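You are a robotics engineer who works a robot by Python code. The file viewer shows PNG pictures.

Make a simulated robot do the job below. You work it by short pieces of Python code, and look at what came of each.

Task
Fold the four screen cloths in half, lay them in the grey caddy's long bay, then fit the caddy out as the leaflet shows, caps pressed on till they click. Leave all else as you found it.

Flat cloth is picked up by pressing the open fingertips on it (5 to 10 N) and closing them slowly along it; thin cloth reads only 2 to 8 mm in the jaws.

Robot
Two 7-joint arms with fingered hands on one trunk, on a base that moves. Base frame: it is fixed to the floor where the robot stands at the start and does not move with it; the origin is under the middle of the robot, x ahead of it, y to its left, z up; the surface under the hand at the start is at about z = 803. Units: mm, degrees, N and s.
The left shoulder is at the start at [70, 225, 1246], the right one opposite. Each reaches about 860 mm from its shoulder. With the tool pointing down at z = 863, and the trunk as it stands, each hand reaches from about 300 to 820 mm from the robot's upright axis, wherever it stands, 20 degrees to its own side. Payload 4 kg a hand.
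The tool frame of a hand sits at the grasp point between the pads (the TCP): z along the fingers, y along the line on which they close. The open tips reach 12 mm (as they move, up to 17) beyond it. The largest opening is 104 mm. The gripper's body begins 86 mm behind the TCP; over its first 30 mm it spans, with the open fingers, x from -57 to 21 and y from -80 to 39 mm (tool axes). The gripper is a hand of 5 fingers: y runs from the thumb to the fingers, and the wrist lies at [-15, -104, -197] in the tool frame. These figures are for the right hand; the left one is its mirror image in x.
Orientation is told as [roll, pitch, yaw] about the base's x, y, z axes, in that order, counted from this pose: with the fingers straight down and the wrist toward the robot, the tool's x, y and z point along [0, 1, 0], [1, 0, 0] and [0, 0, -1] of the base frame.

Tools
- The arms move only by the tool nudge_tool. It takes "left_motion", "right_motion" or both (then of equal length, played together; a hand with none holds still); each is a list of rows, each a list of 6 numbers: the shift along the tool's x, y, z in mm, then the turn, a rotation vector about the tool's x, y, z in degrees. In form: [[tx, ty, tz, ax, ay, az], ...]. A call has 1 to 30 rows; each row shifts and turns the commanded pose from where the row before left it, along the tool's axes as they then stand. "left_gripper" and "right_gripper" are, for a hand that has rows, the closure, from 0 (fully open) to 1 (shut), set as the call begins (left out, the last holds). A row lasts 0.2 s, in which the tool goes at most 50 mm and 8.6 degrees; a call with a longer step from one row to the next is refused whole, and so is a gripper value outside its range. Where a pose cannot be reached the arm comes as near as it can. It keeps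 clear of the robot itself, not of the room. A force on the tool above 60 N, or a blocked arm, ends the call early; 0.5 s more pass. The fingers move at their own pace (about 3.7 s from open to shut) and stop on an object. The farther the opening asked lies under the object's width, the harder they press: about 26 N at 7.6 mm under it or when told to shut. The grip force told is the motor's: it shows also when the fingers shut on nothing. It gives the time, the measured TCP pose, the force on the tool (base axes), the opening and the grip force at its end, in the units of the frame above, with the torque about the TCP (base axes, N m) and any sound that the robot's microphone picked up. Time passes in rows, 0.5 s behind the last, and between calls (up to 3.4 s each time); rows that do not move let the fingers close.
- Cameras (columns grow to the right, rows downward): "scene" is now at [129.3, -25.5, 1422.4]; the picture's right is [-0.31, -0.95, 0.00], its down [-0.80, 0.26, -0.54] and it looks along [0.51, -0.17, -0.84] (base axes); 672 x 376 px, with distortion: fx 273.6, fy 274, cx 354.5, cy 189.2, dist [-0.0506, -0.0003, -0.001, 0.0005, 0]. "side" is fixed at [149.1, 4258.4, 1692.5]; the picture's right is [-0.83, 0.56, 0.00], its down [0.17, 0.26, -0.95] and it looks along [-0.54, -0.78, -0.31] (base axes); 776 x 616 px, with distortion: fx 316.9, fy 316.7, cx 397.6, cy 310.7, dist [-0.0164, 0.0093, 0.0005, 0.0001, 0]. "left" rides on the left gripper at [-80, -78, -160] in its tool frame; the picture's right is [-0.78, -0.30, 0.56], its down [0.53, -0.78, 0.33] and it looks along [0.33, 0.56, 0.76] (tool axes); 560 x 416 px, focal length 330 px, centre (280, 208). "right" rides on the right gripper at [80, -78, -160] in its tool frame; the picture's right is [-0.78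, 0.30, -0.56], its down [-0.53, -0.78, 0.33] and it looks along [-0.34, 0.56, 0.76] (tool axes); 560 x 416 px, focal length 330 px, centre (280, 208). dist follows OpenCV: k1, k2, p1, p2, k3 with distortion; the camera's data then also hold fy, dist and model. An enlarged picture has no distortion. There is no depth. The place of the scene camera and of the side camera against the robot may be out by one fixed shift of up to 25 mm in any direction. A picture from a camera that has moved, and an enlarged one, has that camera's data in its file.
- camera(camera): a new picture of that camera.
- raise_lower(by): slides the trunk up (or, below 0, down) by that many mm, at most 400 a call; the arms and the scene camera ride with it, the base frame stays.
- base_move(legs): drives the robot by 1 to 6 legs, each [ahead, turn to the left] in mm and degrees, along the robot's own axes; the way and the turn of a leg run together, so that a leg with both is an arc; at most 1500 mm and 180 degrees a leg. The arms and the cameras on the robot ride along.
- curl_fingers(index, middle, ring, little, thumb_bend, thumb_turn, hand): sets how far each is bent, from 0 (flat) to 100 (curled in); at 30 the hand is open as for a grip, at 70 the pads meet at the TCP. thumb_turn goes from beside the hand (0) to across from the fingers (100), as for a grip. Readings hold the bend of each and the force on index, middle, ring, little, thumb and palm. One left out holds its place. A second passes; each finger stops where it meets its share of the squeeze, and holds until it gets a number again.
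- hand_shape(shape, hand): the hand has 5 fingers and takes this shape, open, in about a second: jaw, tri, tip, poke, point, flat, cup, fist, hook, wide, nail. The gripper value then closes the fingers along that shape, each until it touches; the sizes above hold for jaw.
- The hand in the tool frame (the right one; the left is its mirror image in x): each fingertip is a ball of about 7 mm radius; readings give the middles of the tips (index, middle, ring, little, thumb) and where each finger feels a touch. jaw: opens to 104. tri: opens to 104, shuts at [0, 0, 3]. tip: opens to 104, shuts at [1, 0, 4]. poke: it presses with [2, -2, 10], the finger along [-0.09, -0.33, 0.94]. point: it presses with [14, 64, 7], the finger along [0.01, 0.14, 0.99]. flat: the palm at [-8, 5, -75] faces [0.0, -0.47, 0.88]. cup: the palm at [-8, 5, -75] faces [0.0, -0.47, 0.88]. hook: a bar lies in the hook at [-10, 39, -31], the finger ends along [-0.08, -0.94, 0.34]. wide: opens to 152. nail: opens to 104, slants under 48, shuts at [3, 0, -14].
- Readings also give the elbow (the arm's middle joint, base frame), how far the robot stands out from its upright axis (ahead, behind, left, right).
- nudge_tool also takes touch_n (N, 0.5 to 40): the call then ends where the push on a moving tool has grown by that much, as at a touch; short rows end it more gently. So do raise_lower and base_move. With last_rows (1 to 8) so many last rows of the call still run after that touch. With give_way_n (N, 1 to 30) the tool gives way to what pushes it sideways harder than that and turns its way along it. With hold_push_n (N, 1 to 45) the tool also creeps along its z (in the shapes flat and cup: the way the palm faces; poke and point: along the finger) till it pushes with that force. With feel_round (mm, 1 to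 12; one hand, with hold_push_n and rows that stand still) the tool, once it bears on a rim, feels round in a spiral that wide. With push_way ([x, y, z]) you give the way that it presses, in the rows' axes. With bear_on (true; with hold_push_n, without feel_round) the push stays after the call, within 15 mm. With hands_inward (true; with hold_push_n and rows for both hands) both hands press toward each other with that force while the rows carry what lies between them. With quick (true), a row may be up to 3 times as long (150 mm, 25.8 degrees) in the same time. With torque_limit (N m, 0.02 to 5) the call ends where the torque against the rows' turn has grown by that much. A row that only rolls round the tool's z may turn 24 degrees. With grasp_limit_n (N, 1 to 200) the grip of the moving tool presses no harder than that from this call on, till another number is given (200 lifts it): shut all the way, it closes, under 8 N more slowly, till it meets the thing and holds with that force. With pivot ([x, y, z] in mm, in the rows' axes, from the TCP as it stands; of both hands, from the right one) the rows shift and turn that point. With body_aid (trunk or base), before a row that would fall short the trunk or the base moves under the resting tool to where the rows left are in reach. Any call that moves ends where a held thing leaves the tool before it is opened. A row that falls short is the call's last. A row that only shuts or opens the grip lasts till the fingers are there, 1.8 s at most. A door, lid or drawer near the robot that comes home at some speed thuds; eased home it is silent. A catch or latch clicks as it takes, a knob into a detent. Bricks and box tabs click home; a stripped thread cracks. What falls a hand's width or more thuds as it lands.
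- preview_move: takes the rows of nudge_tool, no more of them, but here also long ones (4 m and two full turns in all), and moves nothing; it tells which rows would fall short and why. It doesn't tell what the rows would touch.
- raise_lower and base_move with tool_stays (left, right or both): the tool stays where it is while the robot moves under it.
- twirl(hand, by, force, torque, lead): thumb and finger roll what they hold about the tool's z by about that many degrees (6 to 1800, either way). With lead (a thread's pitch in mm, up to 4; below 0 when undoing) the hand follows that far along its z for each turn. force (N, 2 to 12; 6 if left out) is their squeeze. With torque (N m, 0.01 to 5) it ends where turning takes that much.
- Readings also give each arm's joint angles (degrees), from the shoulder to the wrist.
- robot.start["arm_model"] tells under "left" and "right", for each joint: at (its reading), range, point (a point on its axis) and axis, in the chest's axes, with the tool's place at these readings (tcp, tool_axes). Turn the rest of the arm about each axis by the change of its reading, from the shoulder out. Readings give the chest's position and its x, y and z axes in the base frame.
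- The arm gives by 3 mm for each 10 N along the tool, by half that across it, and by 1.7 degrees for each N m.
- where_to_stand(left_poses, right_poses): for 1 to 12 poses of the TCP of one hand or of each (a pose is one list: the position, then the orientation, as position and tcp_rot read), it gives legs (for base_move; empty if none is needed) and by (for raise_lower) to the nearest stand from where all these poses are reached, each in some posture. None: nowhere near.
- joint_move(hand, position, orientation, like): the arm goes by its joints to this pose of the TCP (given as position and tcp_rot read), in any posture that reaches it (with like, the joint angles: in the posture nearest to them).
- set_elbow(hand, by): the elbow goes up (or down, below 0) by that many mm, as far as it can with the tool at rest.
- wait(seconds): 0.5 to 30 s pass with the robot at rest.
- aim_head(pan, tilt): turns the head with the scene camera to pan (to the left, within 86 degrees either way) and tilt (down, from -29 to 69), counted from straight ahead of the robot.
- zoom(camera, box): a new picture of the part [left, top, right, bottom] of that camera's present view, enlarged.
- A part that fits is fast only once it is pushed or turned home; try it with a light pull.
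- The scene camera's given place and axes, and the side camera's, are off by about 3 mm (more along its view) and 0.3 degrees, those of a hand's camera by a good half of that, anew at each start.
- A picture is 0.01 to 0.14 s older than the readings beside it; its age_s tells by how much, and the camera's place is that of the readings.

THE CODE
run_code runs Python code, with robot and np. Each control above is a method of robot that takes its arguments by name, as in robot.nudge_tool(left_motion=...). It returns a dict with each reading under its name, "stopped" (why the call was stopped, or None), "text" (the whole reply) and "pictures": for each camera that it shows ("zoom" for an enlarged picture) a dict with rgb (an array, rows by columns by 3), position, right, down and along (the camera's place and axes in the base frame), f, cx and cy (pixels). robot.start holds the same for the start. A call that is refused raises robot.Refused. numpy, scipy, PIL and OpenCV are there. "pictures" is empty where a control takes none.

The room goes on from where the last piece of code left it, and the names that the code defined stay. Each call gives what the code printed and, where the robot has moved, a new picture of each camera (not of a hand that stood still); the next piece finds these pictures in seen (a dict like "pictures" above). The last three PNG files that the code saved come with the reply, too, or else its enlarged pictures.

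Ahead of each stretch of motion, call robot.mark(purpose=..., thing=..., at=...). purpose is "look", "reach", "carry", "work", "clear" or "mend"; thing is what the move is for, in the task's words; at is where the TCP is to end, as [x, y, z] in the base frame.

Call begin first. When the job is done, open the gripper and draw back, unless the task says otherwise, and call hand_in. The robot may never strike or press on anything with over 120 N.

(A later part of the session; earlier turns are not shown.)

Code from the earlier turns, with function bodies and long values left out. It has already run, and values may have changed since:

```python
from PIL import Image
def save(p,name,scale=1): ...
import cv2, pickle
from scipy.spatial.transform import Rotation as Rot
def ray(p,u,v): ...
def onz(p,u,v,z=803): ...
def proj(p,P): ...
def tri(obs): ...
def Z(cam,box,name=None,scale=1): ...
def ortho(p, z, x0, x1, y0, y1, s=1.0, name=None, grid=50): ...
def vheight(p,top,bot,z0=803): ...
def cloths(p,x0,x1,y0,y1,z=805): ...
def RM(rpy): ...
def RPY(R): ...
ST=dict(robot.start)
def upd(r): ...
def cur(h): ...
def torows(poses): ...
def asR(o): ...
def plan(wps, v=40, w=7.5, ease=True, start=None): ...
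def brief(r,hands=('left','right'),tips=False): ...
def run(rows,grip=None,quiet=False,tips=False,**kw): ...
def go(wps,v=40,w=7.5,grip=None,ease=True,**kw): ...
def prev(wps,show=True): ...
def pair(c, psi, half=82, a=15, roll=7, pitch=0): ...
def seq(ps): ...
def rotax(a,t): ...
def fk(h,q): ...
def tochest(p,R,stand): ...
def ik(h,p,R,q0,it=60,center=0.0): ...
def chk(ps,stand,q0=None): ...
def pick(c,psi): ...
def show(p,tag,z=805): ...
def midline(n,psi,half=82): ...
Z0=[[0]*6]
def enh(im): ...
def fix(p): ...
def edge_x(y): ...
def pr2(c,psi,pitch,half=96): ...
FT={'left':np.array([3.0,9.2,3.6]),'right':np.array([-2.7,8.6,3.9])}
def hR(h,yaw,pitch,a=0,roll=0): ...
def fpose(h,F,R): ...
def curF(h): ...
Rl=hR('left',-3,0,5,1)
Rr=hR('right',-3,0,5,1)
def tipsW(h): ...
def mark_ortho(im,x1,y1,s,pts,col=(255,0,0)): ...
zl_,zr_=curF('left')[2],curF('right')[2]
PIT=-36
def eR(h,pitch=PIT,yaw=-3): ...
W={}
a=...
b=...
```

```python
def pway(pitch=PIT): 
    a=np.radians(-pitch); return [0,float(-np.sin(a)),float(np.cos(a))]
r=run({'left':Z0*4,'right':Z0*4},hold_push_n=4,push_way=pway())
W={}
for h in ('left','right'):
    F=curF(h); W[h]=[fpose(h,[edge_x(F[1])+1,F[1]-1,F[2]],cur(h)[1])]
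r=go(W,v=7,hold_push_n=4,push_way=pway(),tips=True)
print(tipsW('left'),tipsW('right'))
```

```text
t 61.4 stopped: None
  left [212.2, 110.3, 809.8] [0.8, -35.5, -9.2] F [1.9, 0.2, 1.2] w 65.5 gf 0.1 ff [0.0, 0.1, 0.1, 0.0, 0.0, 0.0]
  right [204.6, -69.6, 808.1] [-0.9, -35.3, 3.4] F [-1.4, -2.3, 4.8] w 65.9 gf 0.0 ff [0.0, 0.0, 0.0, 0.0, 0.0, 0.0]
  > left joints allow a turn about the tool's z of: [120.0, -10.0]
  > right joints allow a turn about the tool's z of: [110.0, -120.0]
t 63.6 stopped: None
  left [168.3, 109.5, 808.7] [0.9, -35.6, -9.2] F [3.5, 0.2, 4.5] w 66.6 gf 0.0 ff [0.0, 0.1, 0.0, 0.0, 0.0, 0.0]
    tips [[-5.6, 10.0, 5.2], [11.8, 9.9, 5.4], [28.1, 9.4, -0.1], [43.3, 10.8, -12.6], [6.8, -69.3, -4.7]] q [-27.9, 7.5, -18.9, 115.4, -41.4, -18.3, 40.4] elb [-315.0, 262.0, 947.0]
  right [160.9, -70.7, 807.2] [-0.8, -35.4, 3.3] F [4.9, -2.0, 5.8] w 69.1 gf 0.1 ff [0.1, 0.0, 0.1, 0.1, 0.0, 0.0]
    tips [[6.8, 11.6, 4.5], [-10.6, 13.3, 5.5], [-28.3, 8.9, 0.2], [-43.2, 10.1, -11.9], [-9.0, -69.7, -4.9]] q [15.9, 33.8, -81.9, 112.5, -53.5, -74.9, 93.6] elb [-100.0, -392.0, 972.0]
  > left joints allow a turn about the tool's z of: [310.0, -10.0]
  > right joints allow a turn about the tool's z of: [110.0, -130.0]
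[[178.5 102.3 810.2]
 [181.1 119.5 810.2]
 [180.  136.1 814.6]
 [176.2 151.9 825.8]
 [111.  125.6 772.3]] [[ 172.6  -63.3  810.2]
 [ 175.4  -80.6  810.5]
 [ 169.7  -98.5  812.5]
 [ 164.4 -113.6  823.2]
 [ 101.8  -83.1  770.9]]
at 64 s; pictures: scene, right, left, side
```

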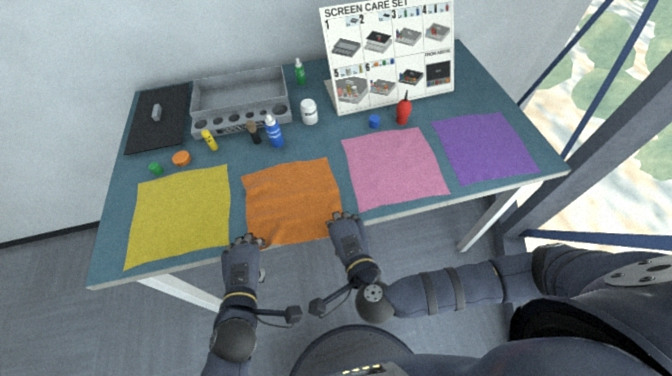

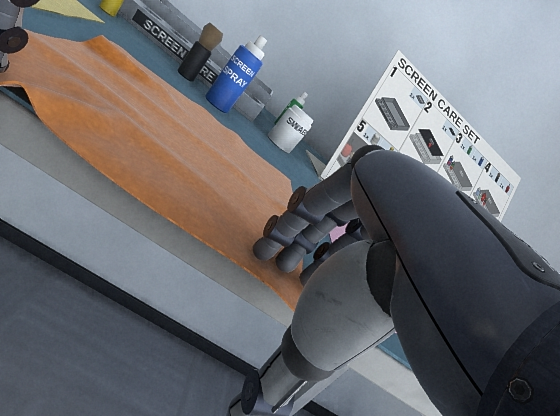

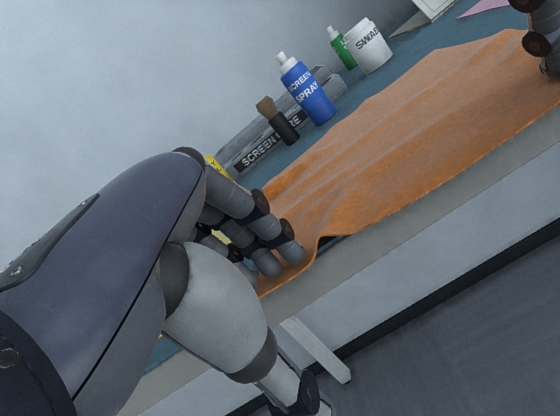

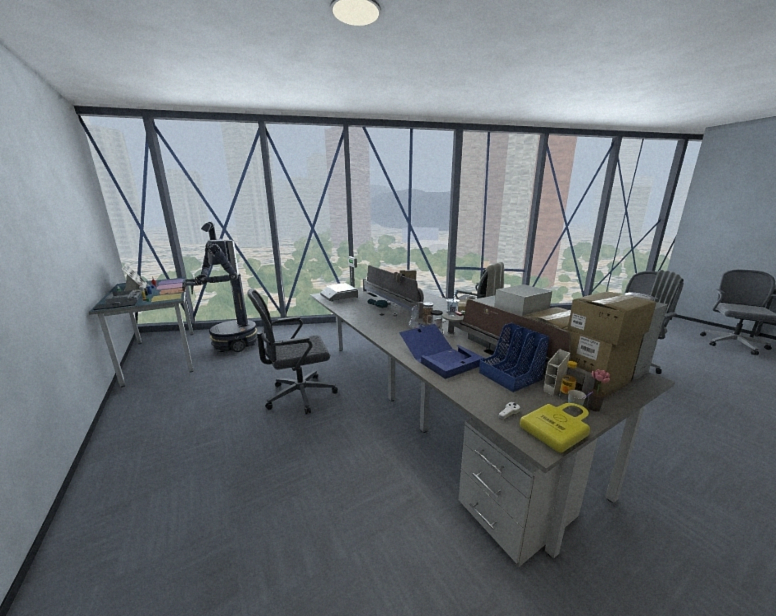

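```python
robot.mark(purpose='work',thing='orange screen cloth',at=[165,20,808])
r=upd(robot.curl_fingers(hand='right',thumb_bend=72)); brief(r,['right'],tips=True); print(r['right_bend'])
Z('right',[190,190,390,370],'a.png',2)
```

```text
t 64.8 stopped: None
  right [160.9, -70.7, 807.1] [-0.8, -35.4, 3.3] F [5.2, -2.2, 5.9] w 3.6 gf 0.1 ff [0.0, 0.1, 0.1, 0.0, 0.0, 0.1]
    tips [[6.8, 11.6, 4.5], [-10.6, 13.3, 5.5], [-28.3, 8.9, 0.2], [-43.2, 10.1, -11.9], [-0.3, -5.1, 1.7]] q [15.9, 33.8, -81.9, 112.5, -53.5, -75.0, 93.6] elb [-100.0, -392.0, 972.0]
[64.0, 64.0, 69.0, 69.0, 71.0, 100.0]
at 65 s; pictures: scene, right, side, a.png
```

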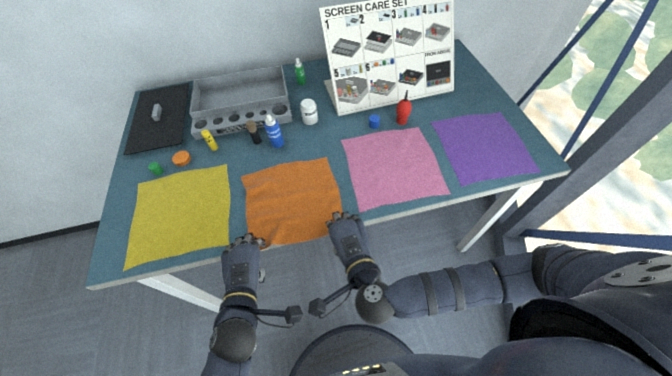

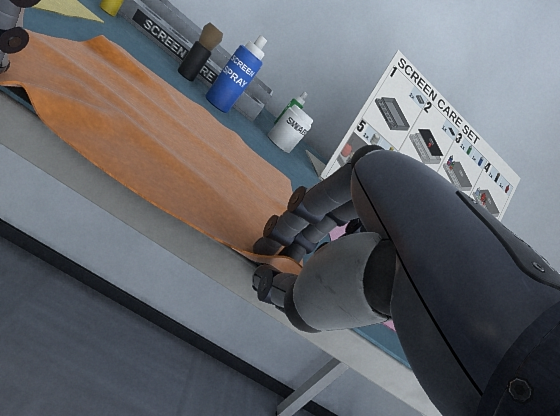

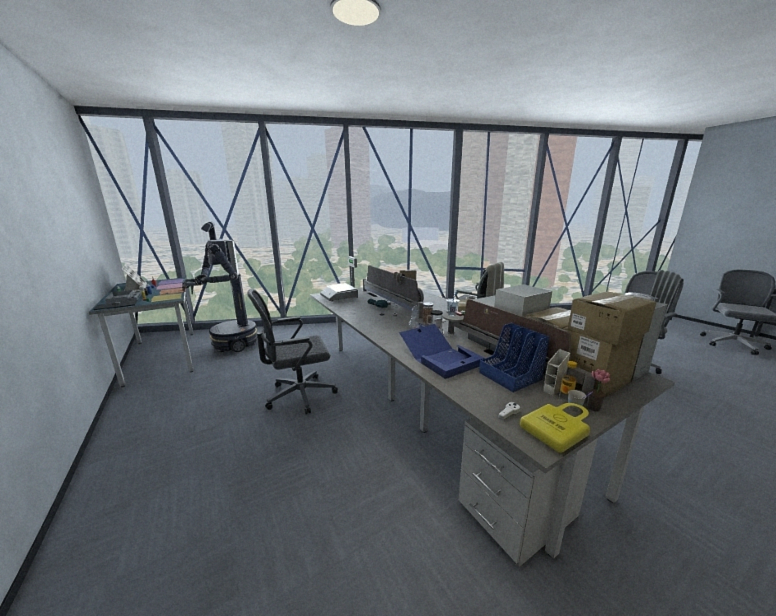

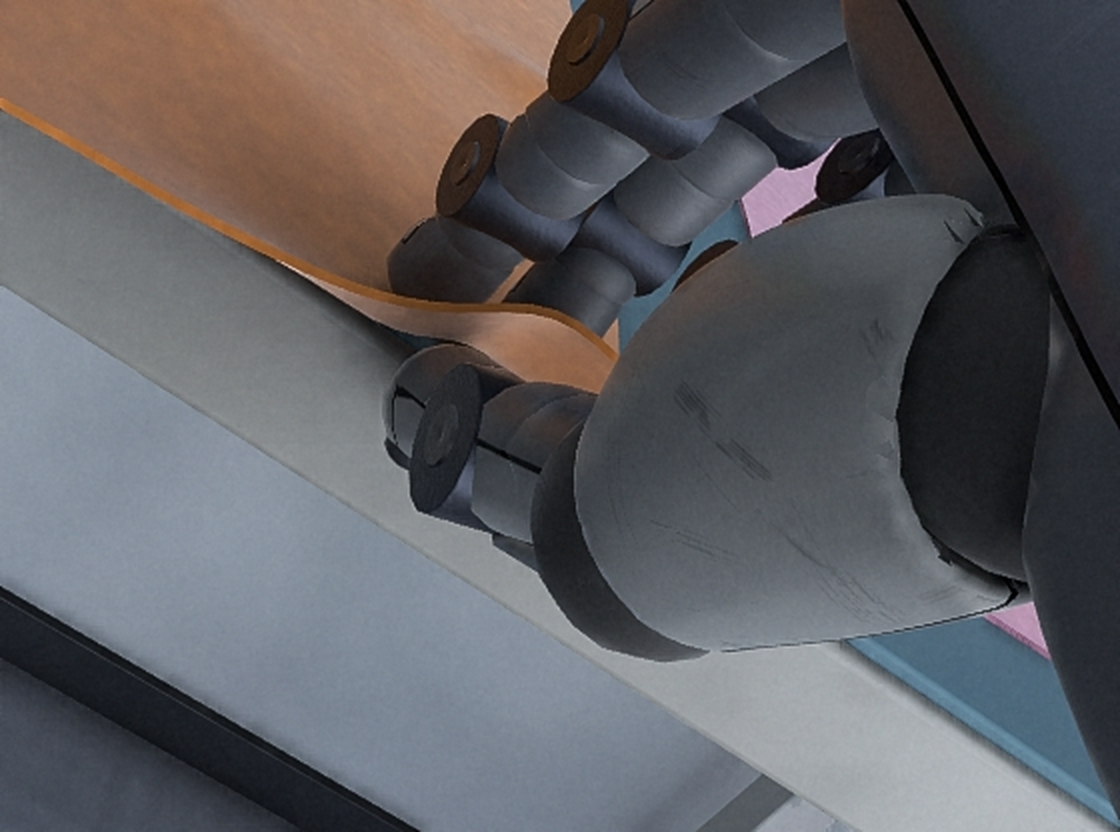

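```python
r=upd(robot.curl_fingers(hand='left',thumb_bend=72)); brief(r,['left'],tips=True); print(r['left_bend'])
Z('left',[170,190,370,370],'a.png',2)
r=run({'left':Z0*2,'right':Z0*2},grip=1.0,tips=True)
Z('left',[170,190,370,370],'b.png',2); Z('right',[190,190,390,370],'c.png',2)
```

```text
t 66.1 stopped: None
  left [168.0, 109.4, 808.8] [0.9, -35.5, -9.2] F [2.4, 0.0, 4.5] w 2.2 gf 0.1 ff [0.1, 0.0, 0.1, 0.0, 0.1, 0.1]
    tips [[-6.3, 10.4, 5.1], [11.8, 9.9, 5.4], [28.1, 9.4, -0.1], [43.3, 10.8, -12.6], [-2.1, -5.9, 2.5]] q [-28.0, 7.4, -18.9, 115.4, -41.4, -18.3, 40.4] elb [-316.0, 262.0, 947.0]
[66.0, 67.0, 69.0, 69.0, 72.0, 100.0]
t 67.7 stopped: None
  left [167.5, 109.8, 809.9] [1.0, -35.7, -9.3] F [2.4, 0.3, 5.6] w 0.0 gf 25.3 ff [0.0, 0.0, 0.1, 0.1, 0.0, 0.0]
    tips [[-6.3, -2.5, 2.4], [12.5, 9.0, 4.7], [28.9, -1.1, -0.4], [42.1, 1.2, -12.2], [2.9, 1.4, 0.7]] q [-28.1, 7.5, -18.9, 115.6, -41.5, -18.3, 40.4] elb [-316.0, 262.0, 947.0]
  right [161.4, -72.4, 808.9] [-0.6, -35.7, 3.0] F [3.9, -4.1, 8.0] w 0.0 gf 26.1 ff [0.0, 0.0, 0.1, 0.1, 0.0, 0.0]
    tips [[9.5, 10.3, 4.9], [-10.3, 10.2, 3.9], [-26.5, -0.8, -1.9], [-42.9, 5.1, -11.9], [2.3, 1.9, 1.2]] q [15.8, 33.9, -81.7, 112.6, -53.7, -75.1, 93.8] elb [-100.0, -393.0, 972.0]
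  > left joints allow a turn about the tool's z of: [310.0, -10.0]
  > right joints allow a turn about the tool's z of: [110.0, -130.0]
at 68 s; pictures: scene, right, left, side, a.png, b.png, c.png
```

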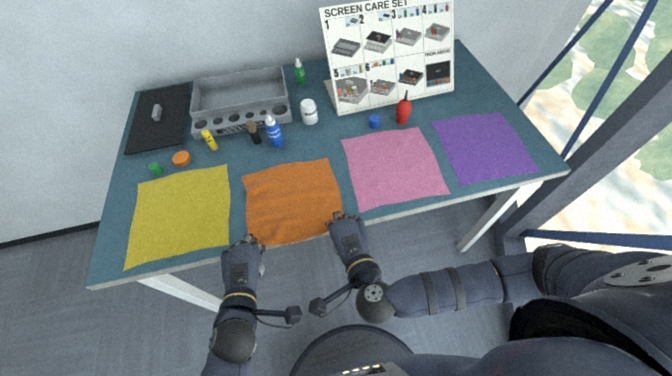

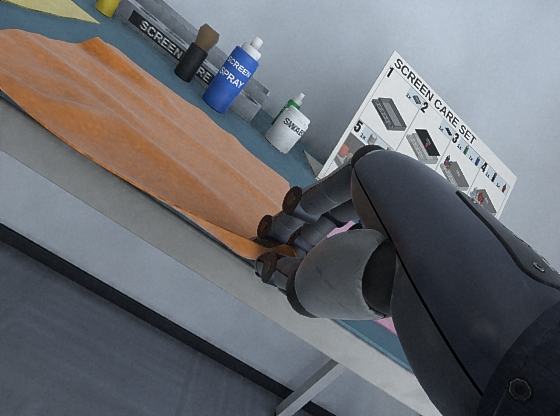

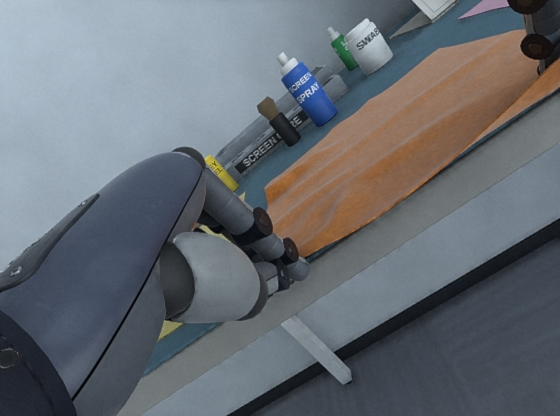

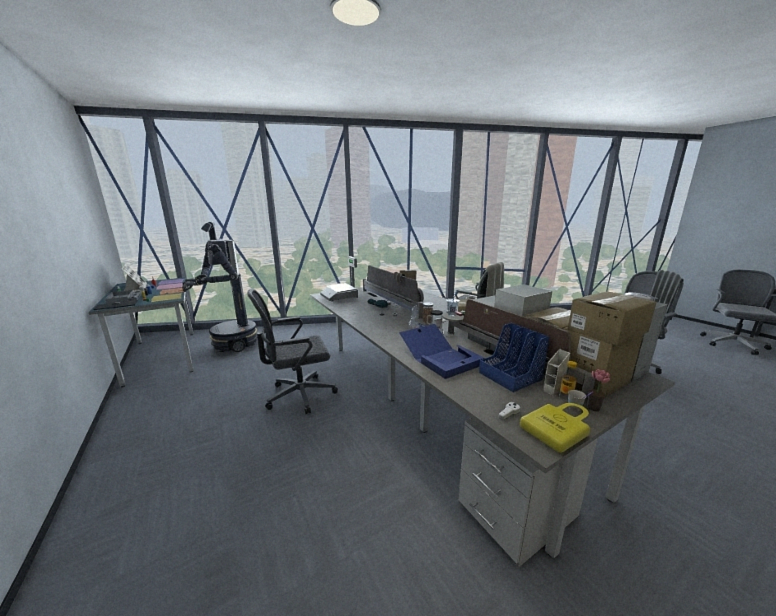

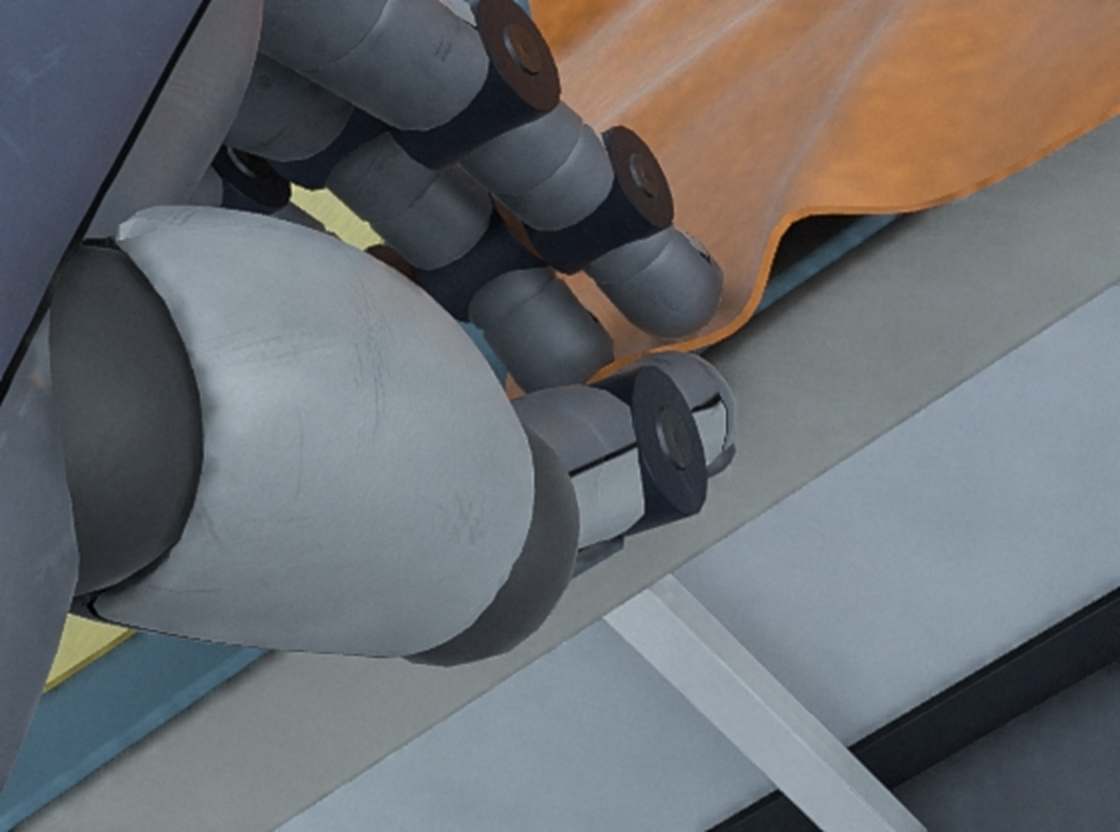

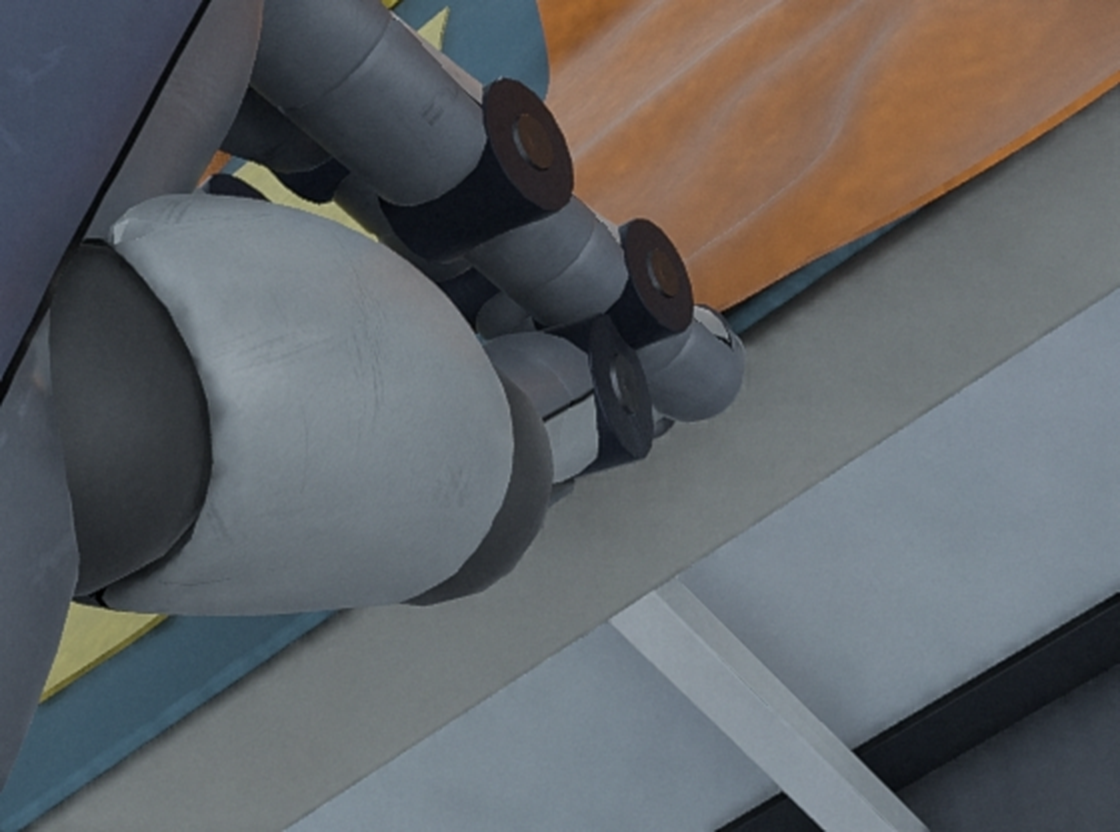

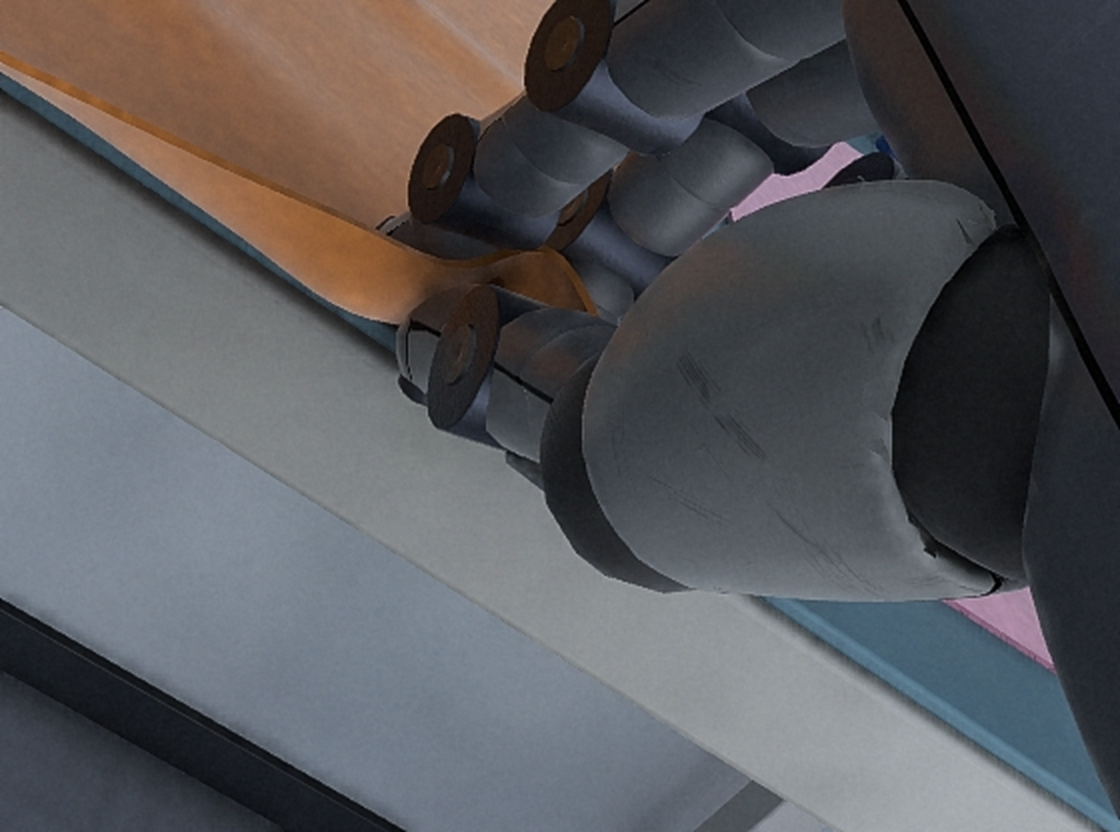

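```python
robot.mark(purpose='mend',thing='orange screen cloth',at=[168,117,808])
r=upd(robot.curl_fingers(hand='left',index=69,middle=69,ring=69,little=69,thumb_bend=15))
F=curF('left'); R=eR('left')
r=go({'left':[fpose('left',[F[0]+2,F[1],822],R),fpose('left',[206,118,824],R),fpose('left',[213,119,814],R)]},v=10,quiet=True)
def press(hands,n=5,pw=None,tries=4):
    for i in range(tries):
        r=run({h:Z0*(4 if i==0 else 2) for h in hands},hold_push_n=n,quiet=True,**({'push_way':pw} if pw else {}))
        if all(r[h+'_force'][2]>n*0.7 for h in hands): break
    brief(r,hands); return r
r=press(['left'],6,pway())
a=mark_ortho(ortho(robot.camera(camera='left')['pictures']['left'],805,150,290,20,180,s=5,grid=10),290,180,5,tipsW('left')); Image.fromarray(a).save('a.png'); print(tipsW('left'))
Z('scene',[200,140,390,280],'b.png',2)
```

```text
t 71.9 stopped: None
  left [203.0, 115.9, 810.6] [0.1, -36.1, -8.9] F [-0.7, -3.5, 5.4] w 65.2 gf 0.1 ff [0.0, 0.0, 0.0, 0.0, 0.0, 0.1]
  > left joints allow a turn about the tool's z of: [120.0, -10.0]
[[211.  109.5 812.4]
 [215.5 125.1 813. ]
 [214.2 142.2 816.4]
 [211.5 158.3 826.2]
 [147.5 136.2 773. ]]
at 72 s; pictures: scene, left, side, a.png, b.png
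```

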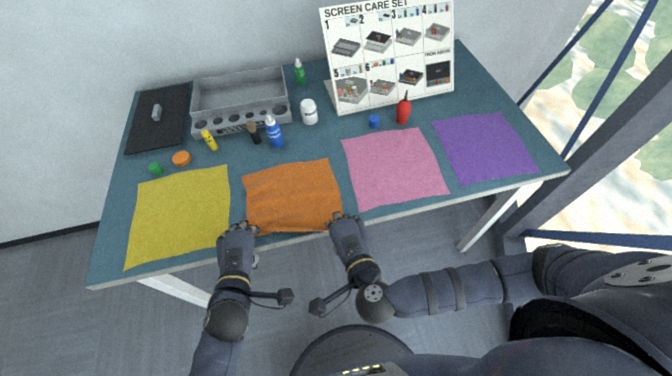

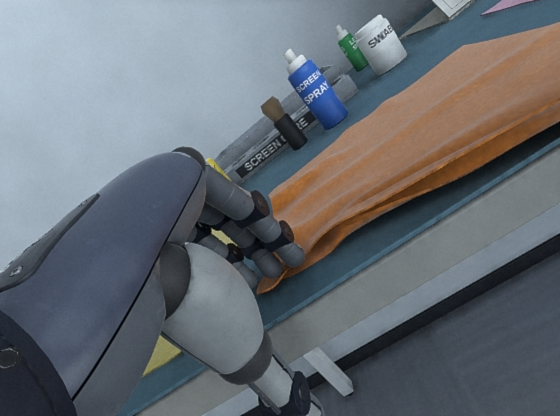

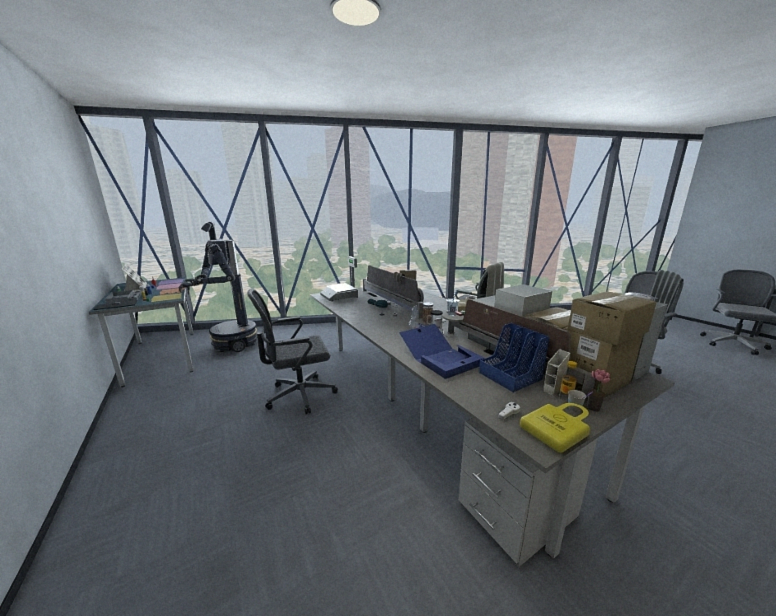

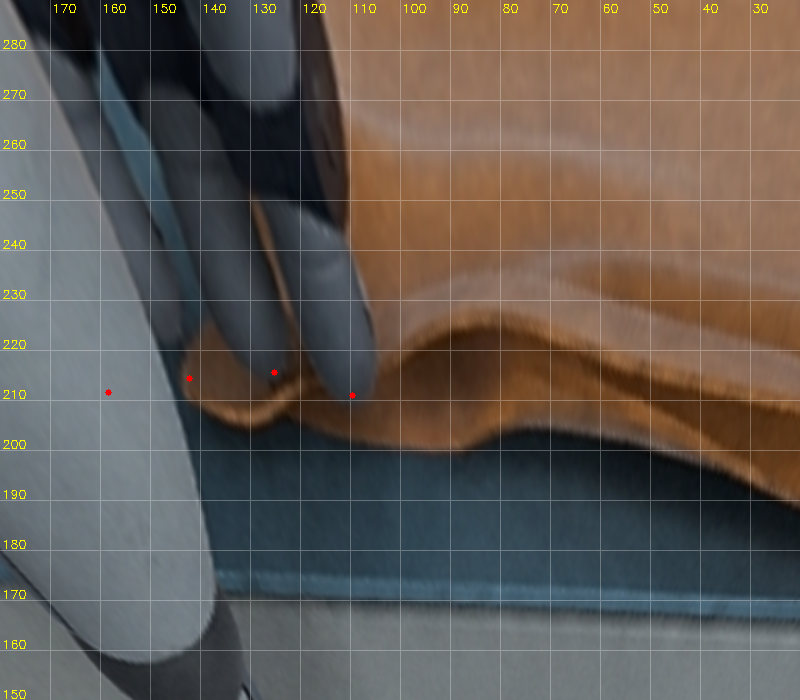

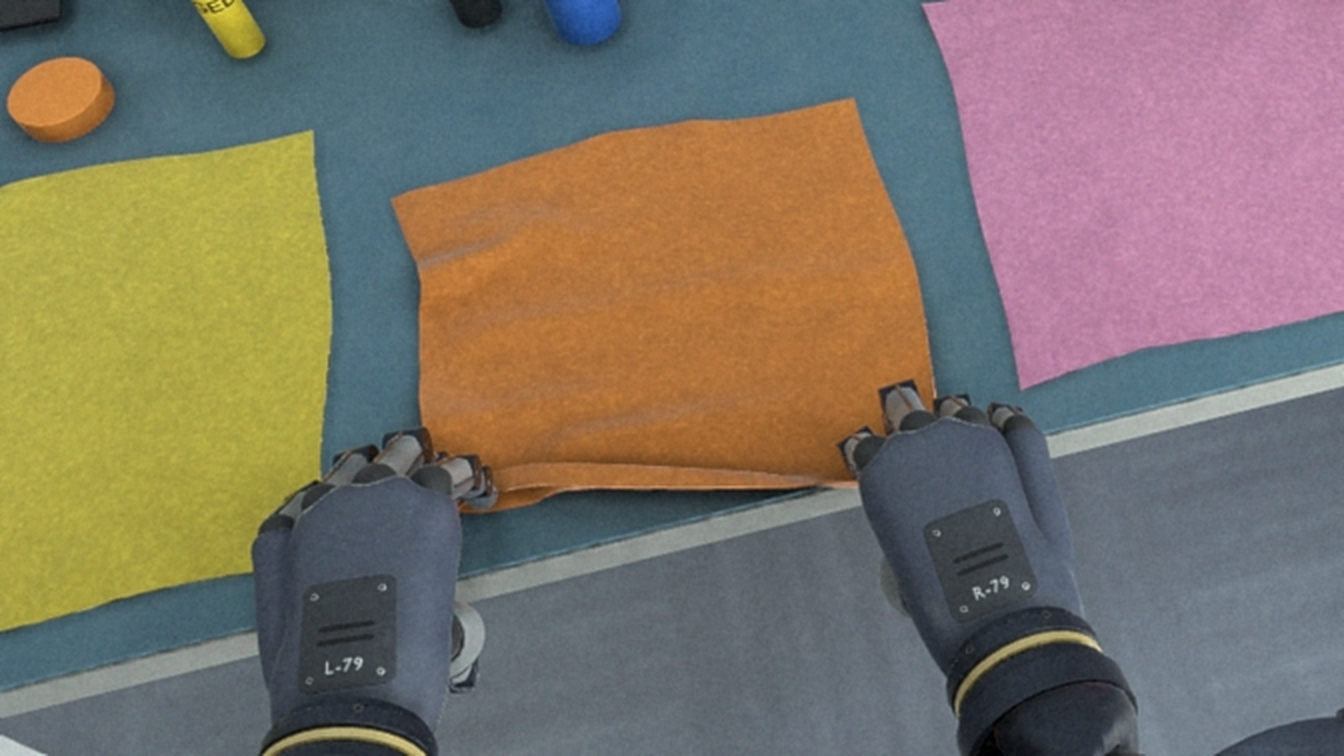

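```python
Z('left',[220,190,380,330],'a.png',2); Z('left',[200,60,560,330],'b.png',2)
Z('right',[0,0,330,330],'c.png',2)
```

```text
at 72 s; pictures: a.png, b.png, c.png
```

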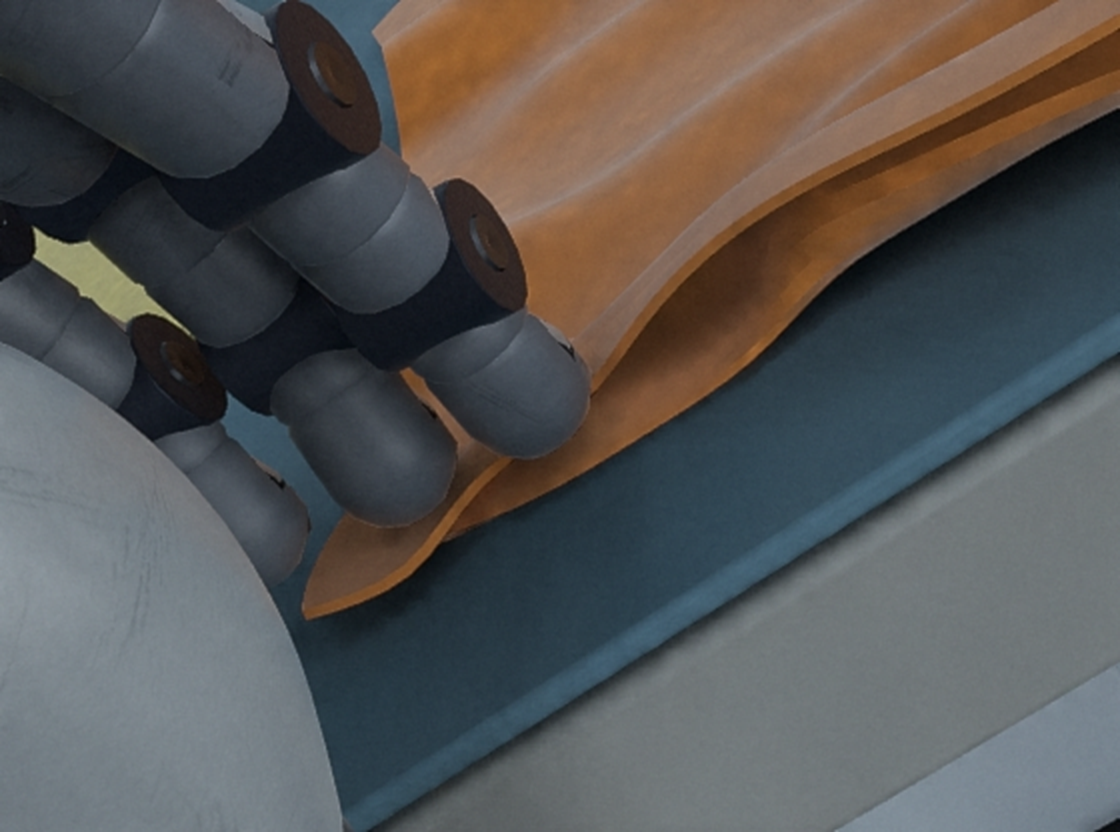

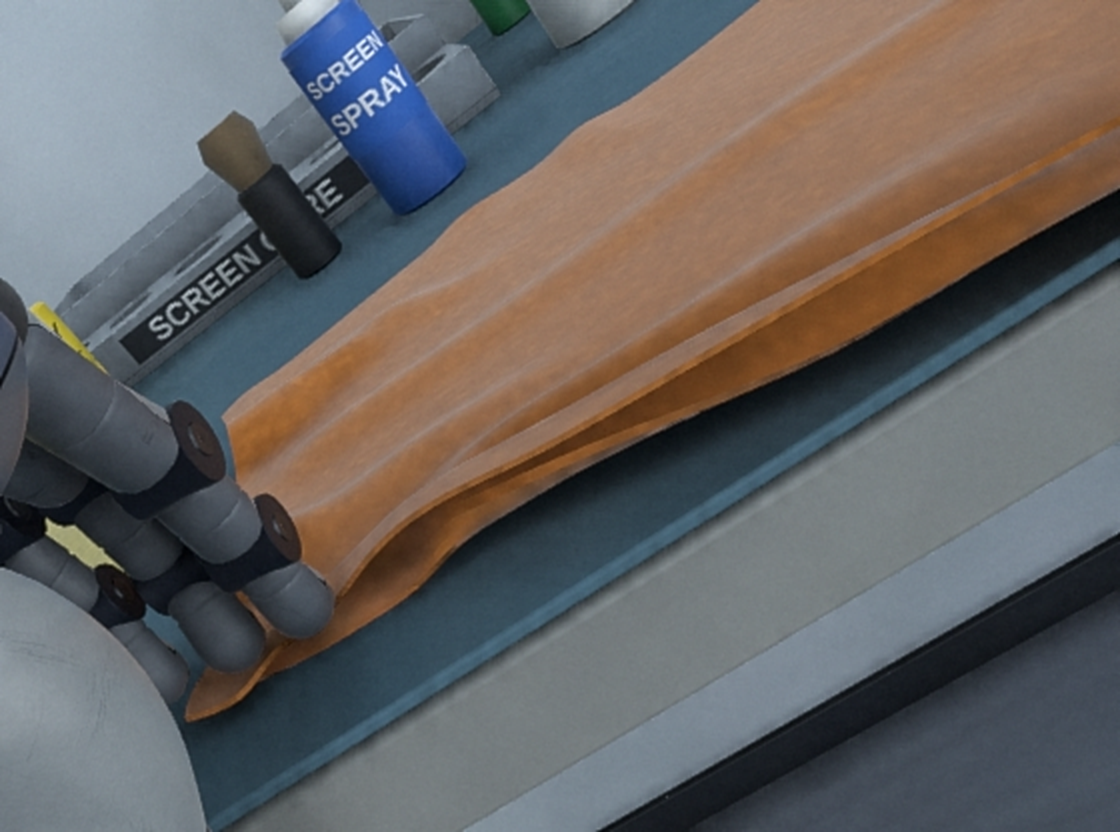

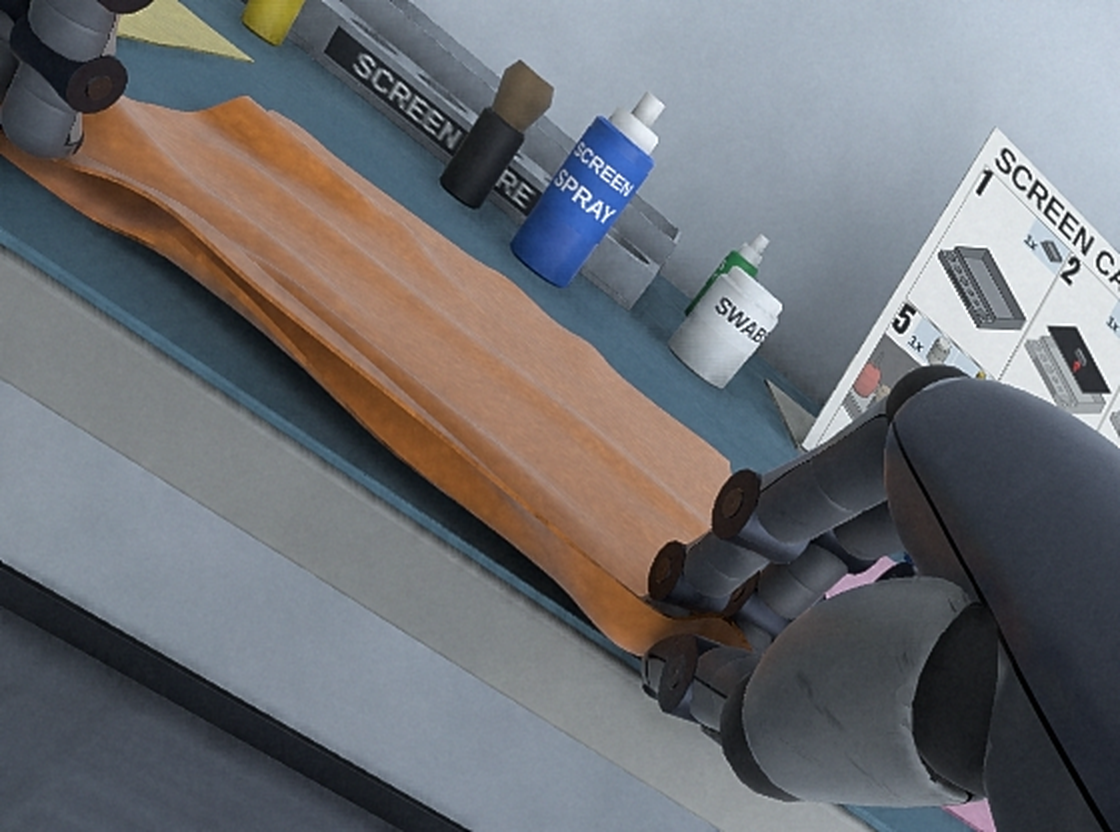

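```python
F=curF('left'); R=eR('left')
r=go({'left':[fpose('left',[181,119,F[2]-0.5],R)]},v=7,hold_push_n=5,push_way=pway(),tips=True)
Z('left',[220,190,380,330],'a.png',2)
F=curF('left')
r=go({'left':[fpose('left',[F[0]-1,119,838],R)]},v=8,tips=True)
Z('left',[180,160,420,370],'b.png',2)
```

```text
t 73.8 stopped: None
  left [172.1, 118.9, 807.6] [0.9, -35.9, -9.4] F [3.2, 2.3, 4.3] w 65.9 gf 0.2 ff [0.3, 0.0, 0.0, 0.0, 0.1, 0.1]
    tips [[-5.2, 9.1, 4.1], [11.0, 12.8, 5.6], [27.7, 9.1, -0.5], [43.2, 10.7, -11.4], [11.5, -69.0, -3.7]] q [-27.6, 8.4, -17.6, 115.0, -39.6, -17.1, 39.8] elb [-314.0, 268.0, 947.0]
  > left joints allow a turn about the tool's z of: [310.0, -10.0]
t 75.4 stopped: None
  left [170.1, 117.8, 833.9] [0.8, -35.7, -9.3] F [1.5, -0.8, 1.5] w 65.5 gf 0.0 ff [0.1, 0.0, 0.1, 0.1, 0.1, 0.0]
    tips [[-5.2, 9.1, 4.1], [10.9, 9.0, 4.1], [27.7, 9.1, -0.5], [43.2, 10.7, -11.4], [11.5, -69.0, -3.7]] q [-27.4, 11.1, -19.8, 120.4, -36.4, -23.1, 38.1] elb [-311.0, 283.0, 948.0]
  > left joints allow a turn about the tool's z of: [310.0, -10.0]
at 75 s; pictures: scene, left, side, a.png, b.png
```

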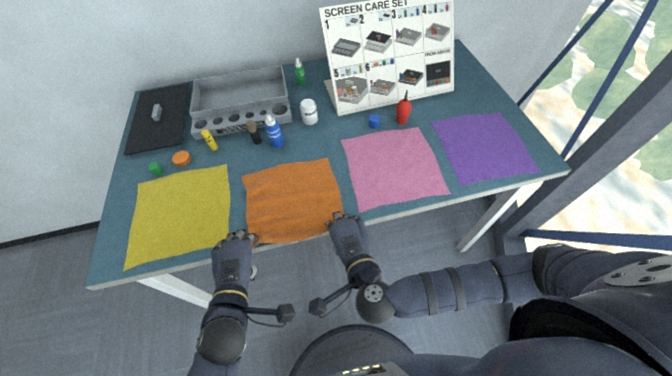

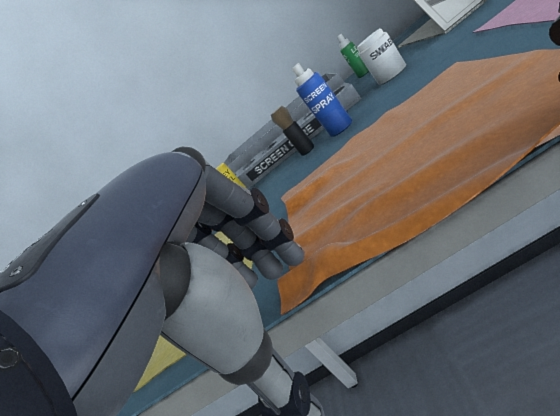

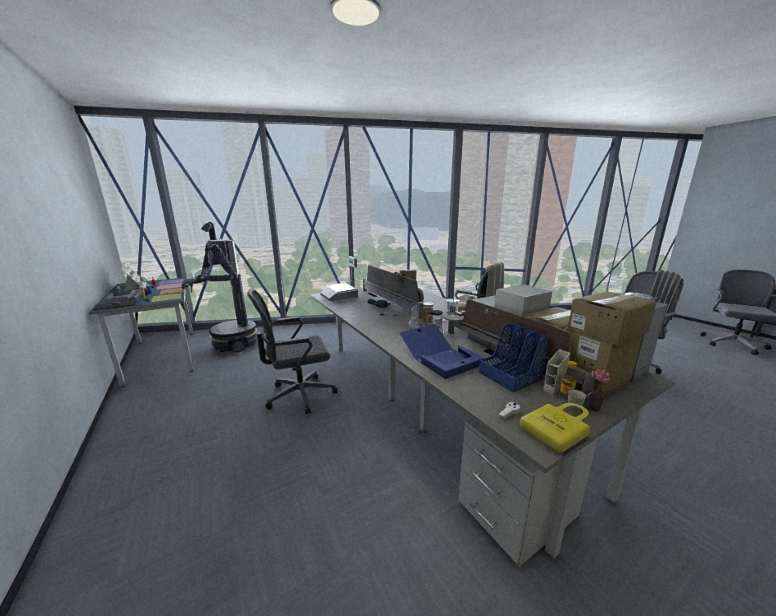

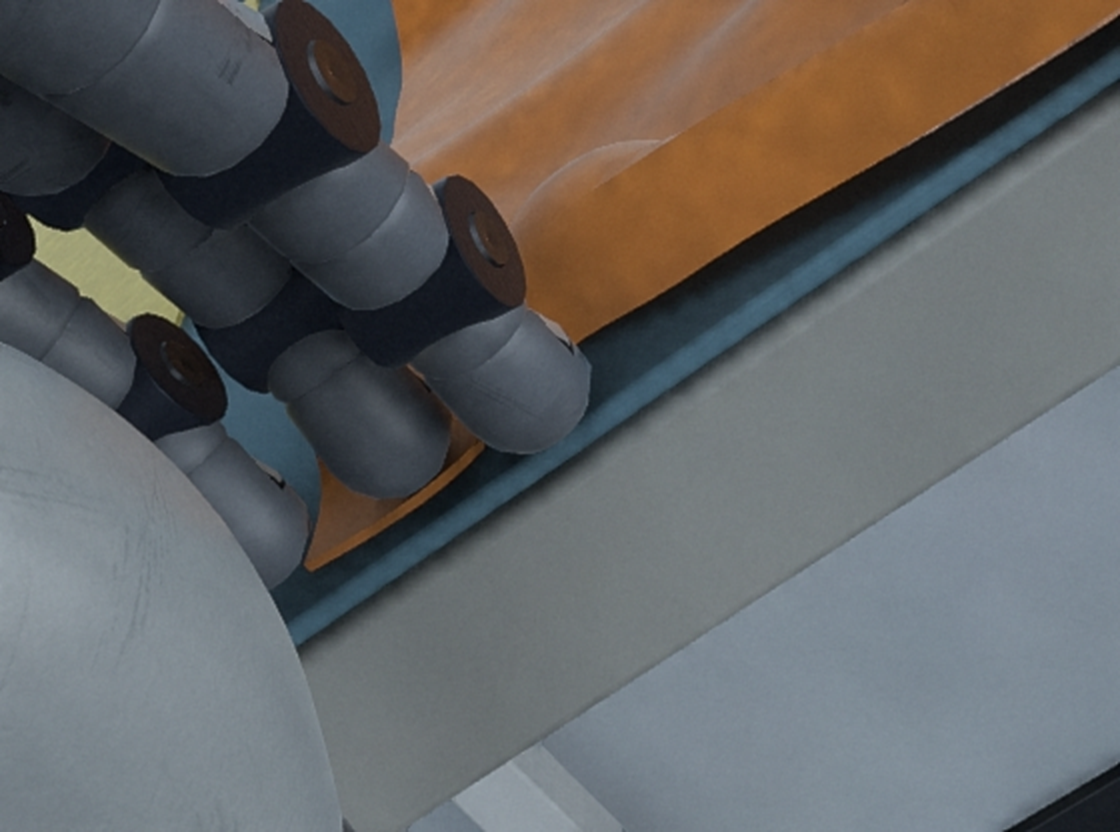

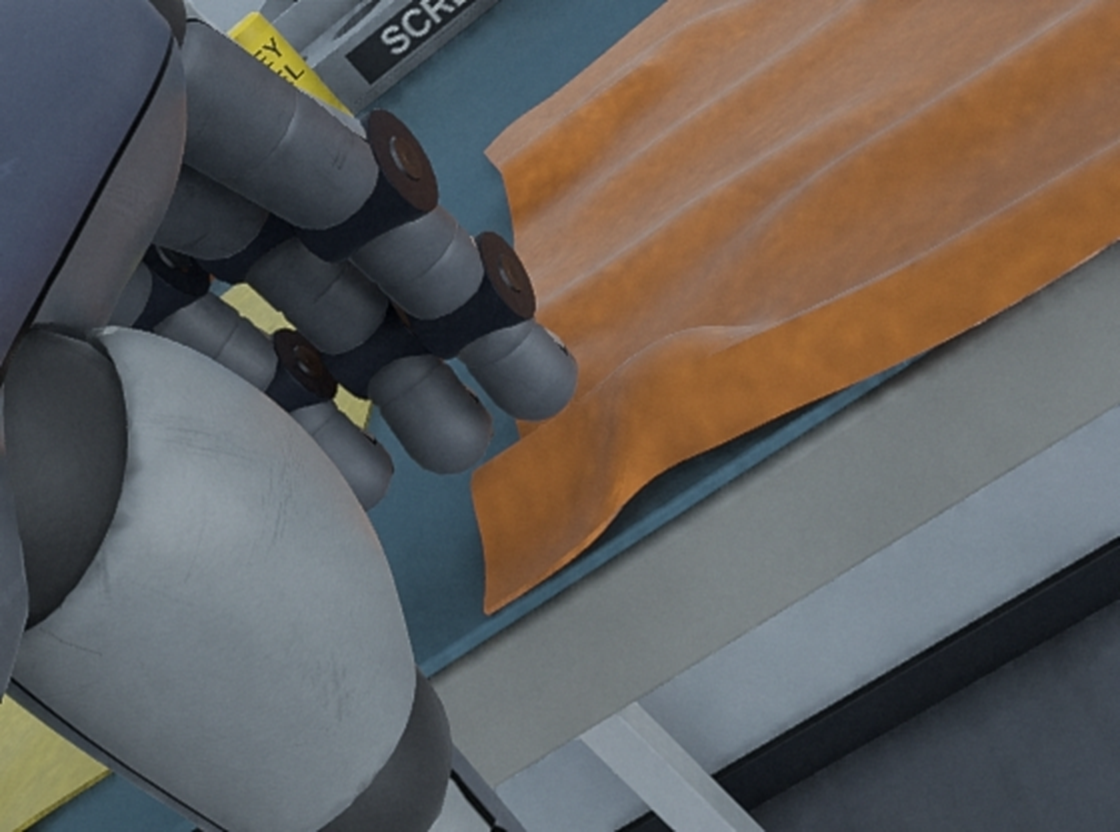

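```python
print(onz(seen['left'],281,312,805))
r=go({'left':[fpose('left',[208,116,838],R),fpose('left',[213,116,826],R),fpose('left',[213,116,813],R)]},v=12,quiet=True)
r=press(['left'],6,pway())
a=mark_ortho(ortho(robot.camera(camera='left')['pictures']['left'],805,150,290,20,180,s=5,grid=10),290,180,5,tipsW('left')); Image.fromarray(a).save('a.png'); print(tipsW('left'))
Z('left',[180,160,420,370],'b.png',2)
```

```text
[182.5 144.7 805. ]
t 78.1 stopped: None
  left [203.0, 114.2, 809.1] [0.3, -35.8, -9.0] F [-1.0, -0.8, 4.8] w 65.5 gf 0.1 ff [0.0, 0.0, 0.0, 0.0, 0.0, 0.0]
  > left joints allow a turn about the tool's z of: [120.0, -10.0]
[[211.9 107.6 811.1]
 [214.3 123.5 811.1]
 [214.2 140.5 814.9]
 [211.6 156.5 824.8]
 [147.3 134.6 771.8]]
at 78 s; pictures: scene, left, side, a.png, b.png
```

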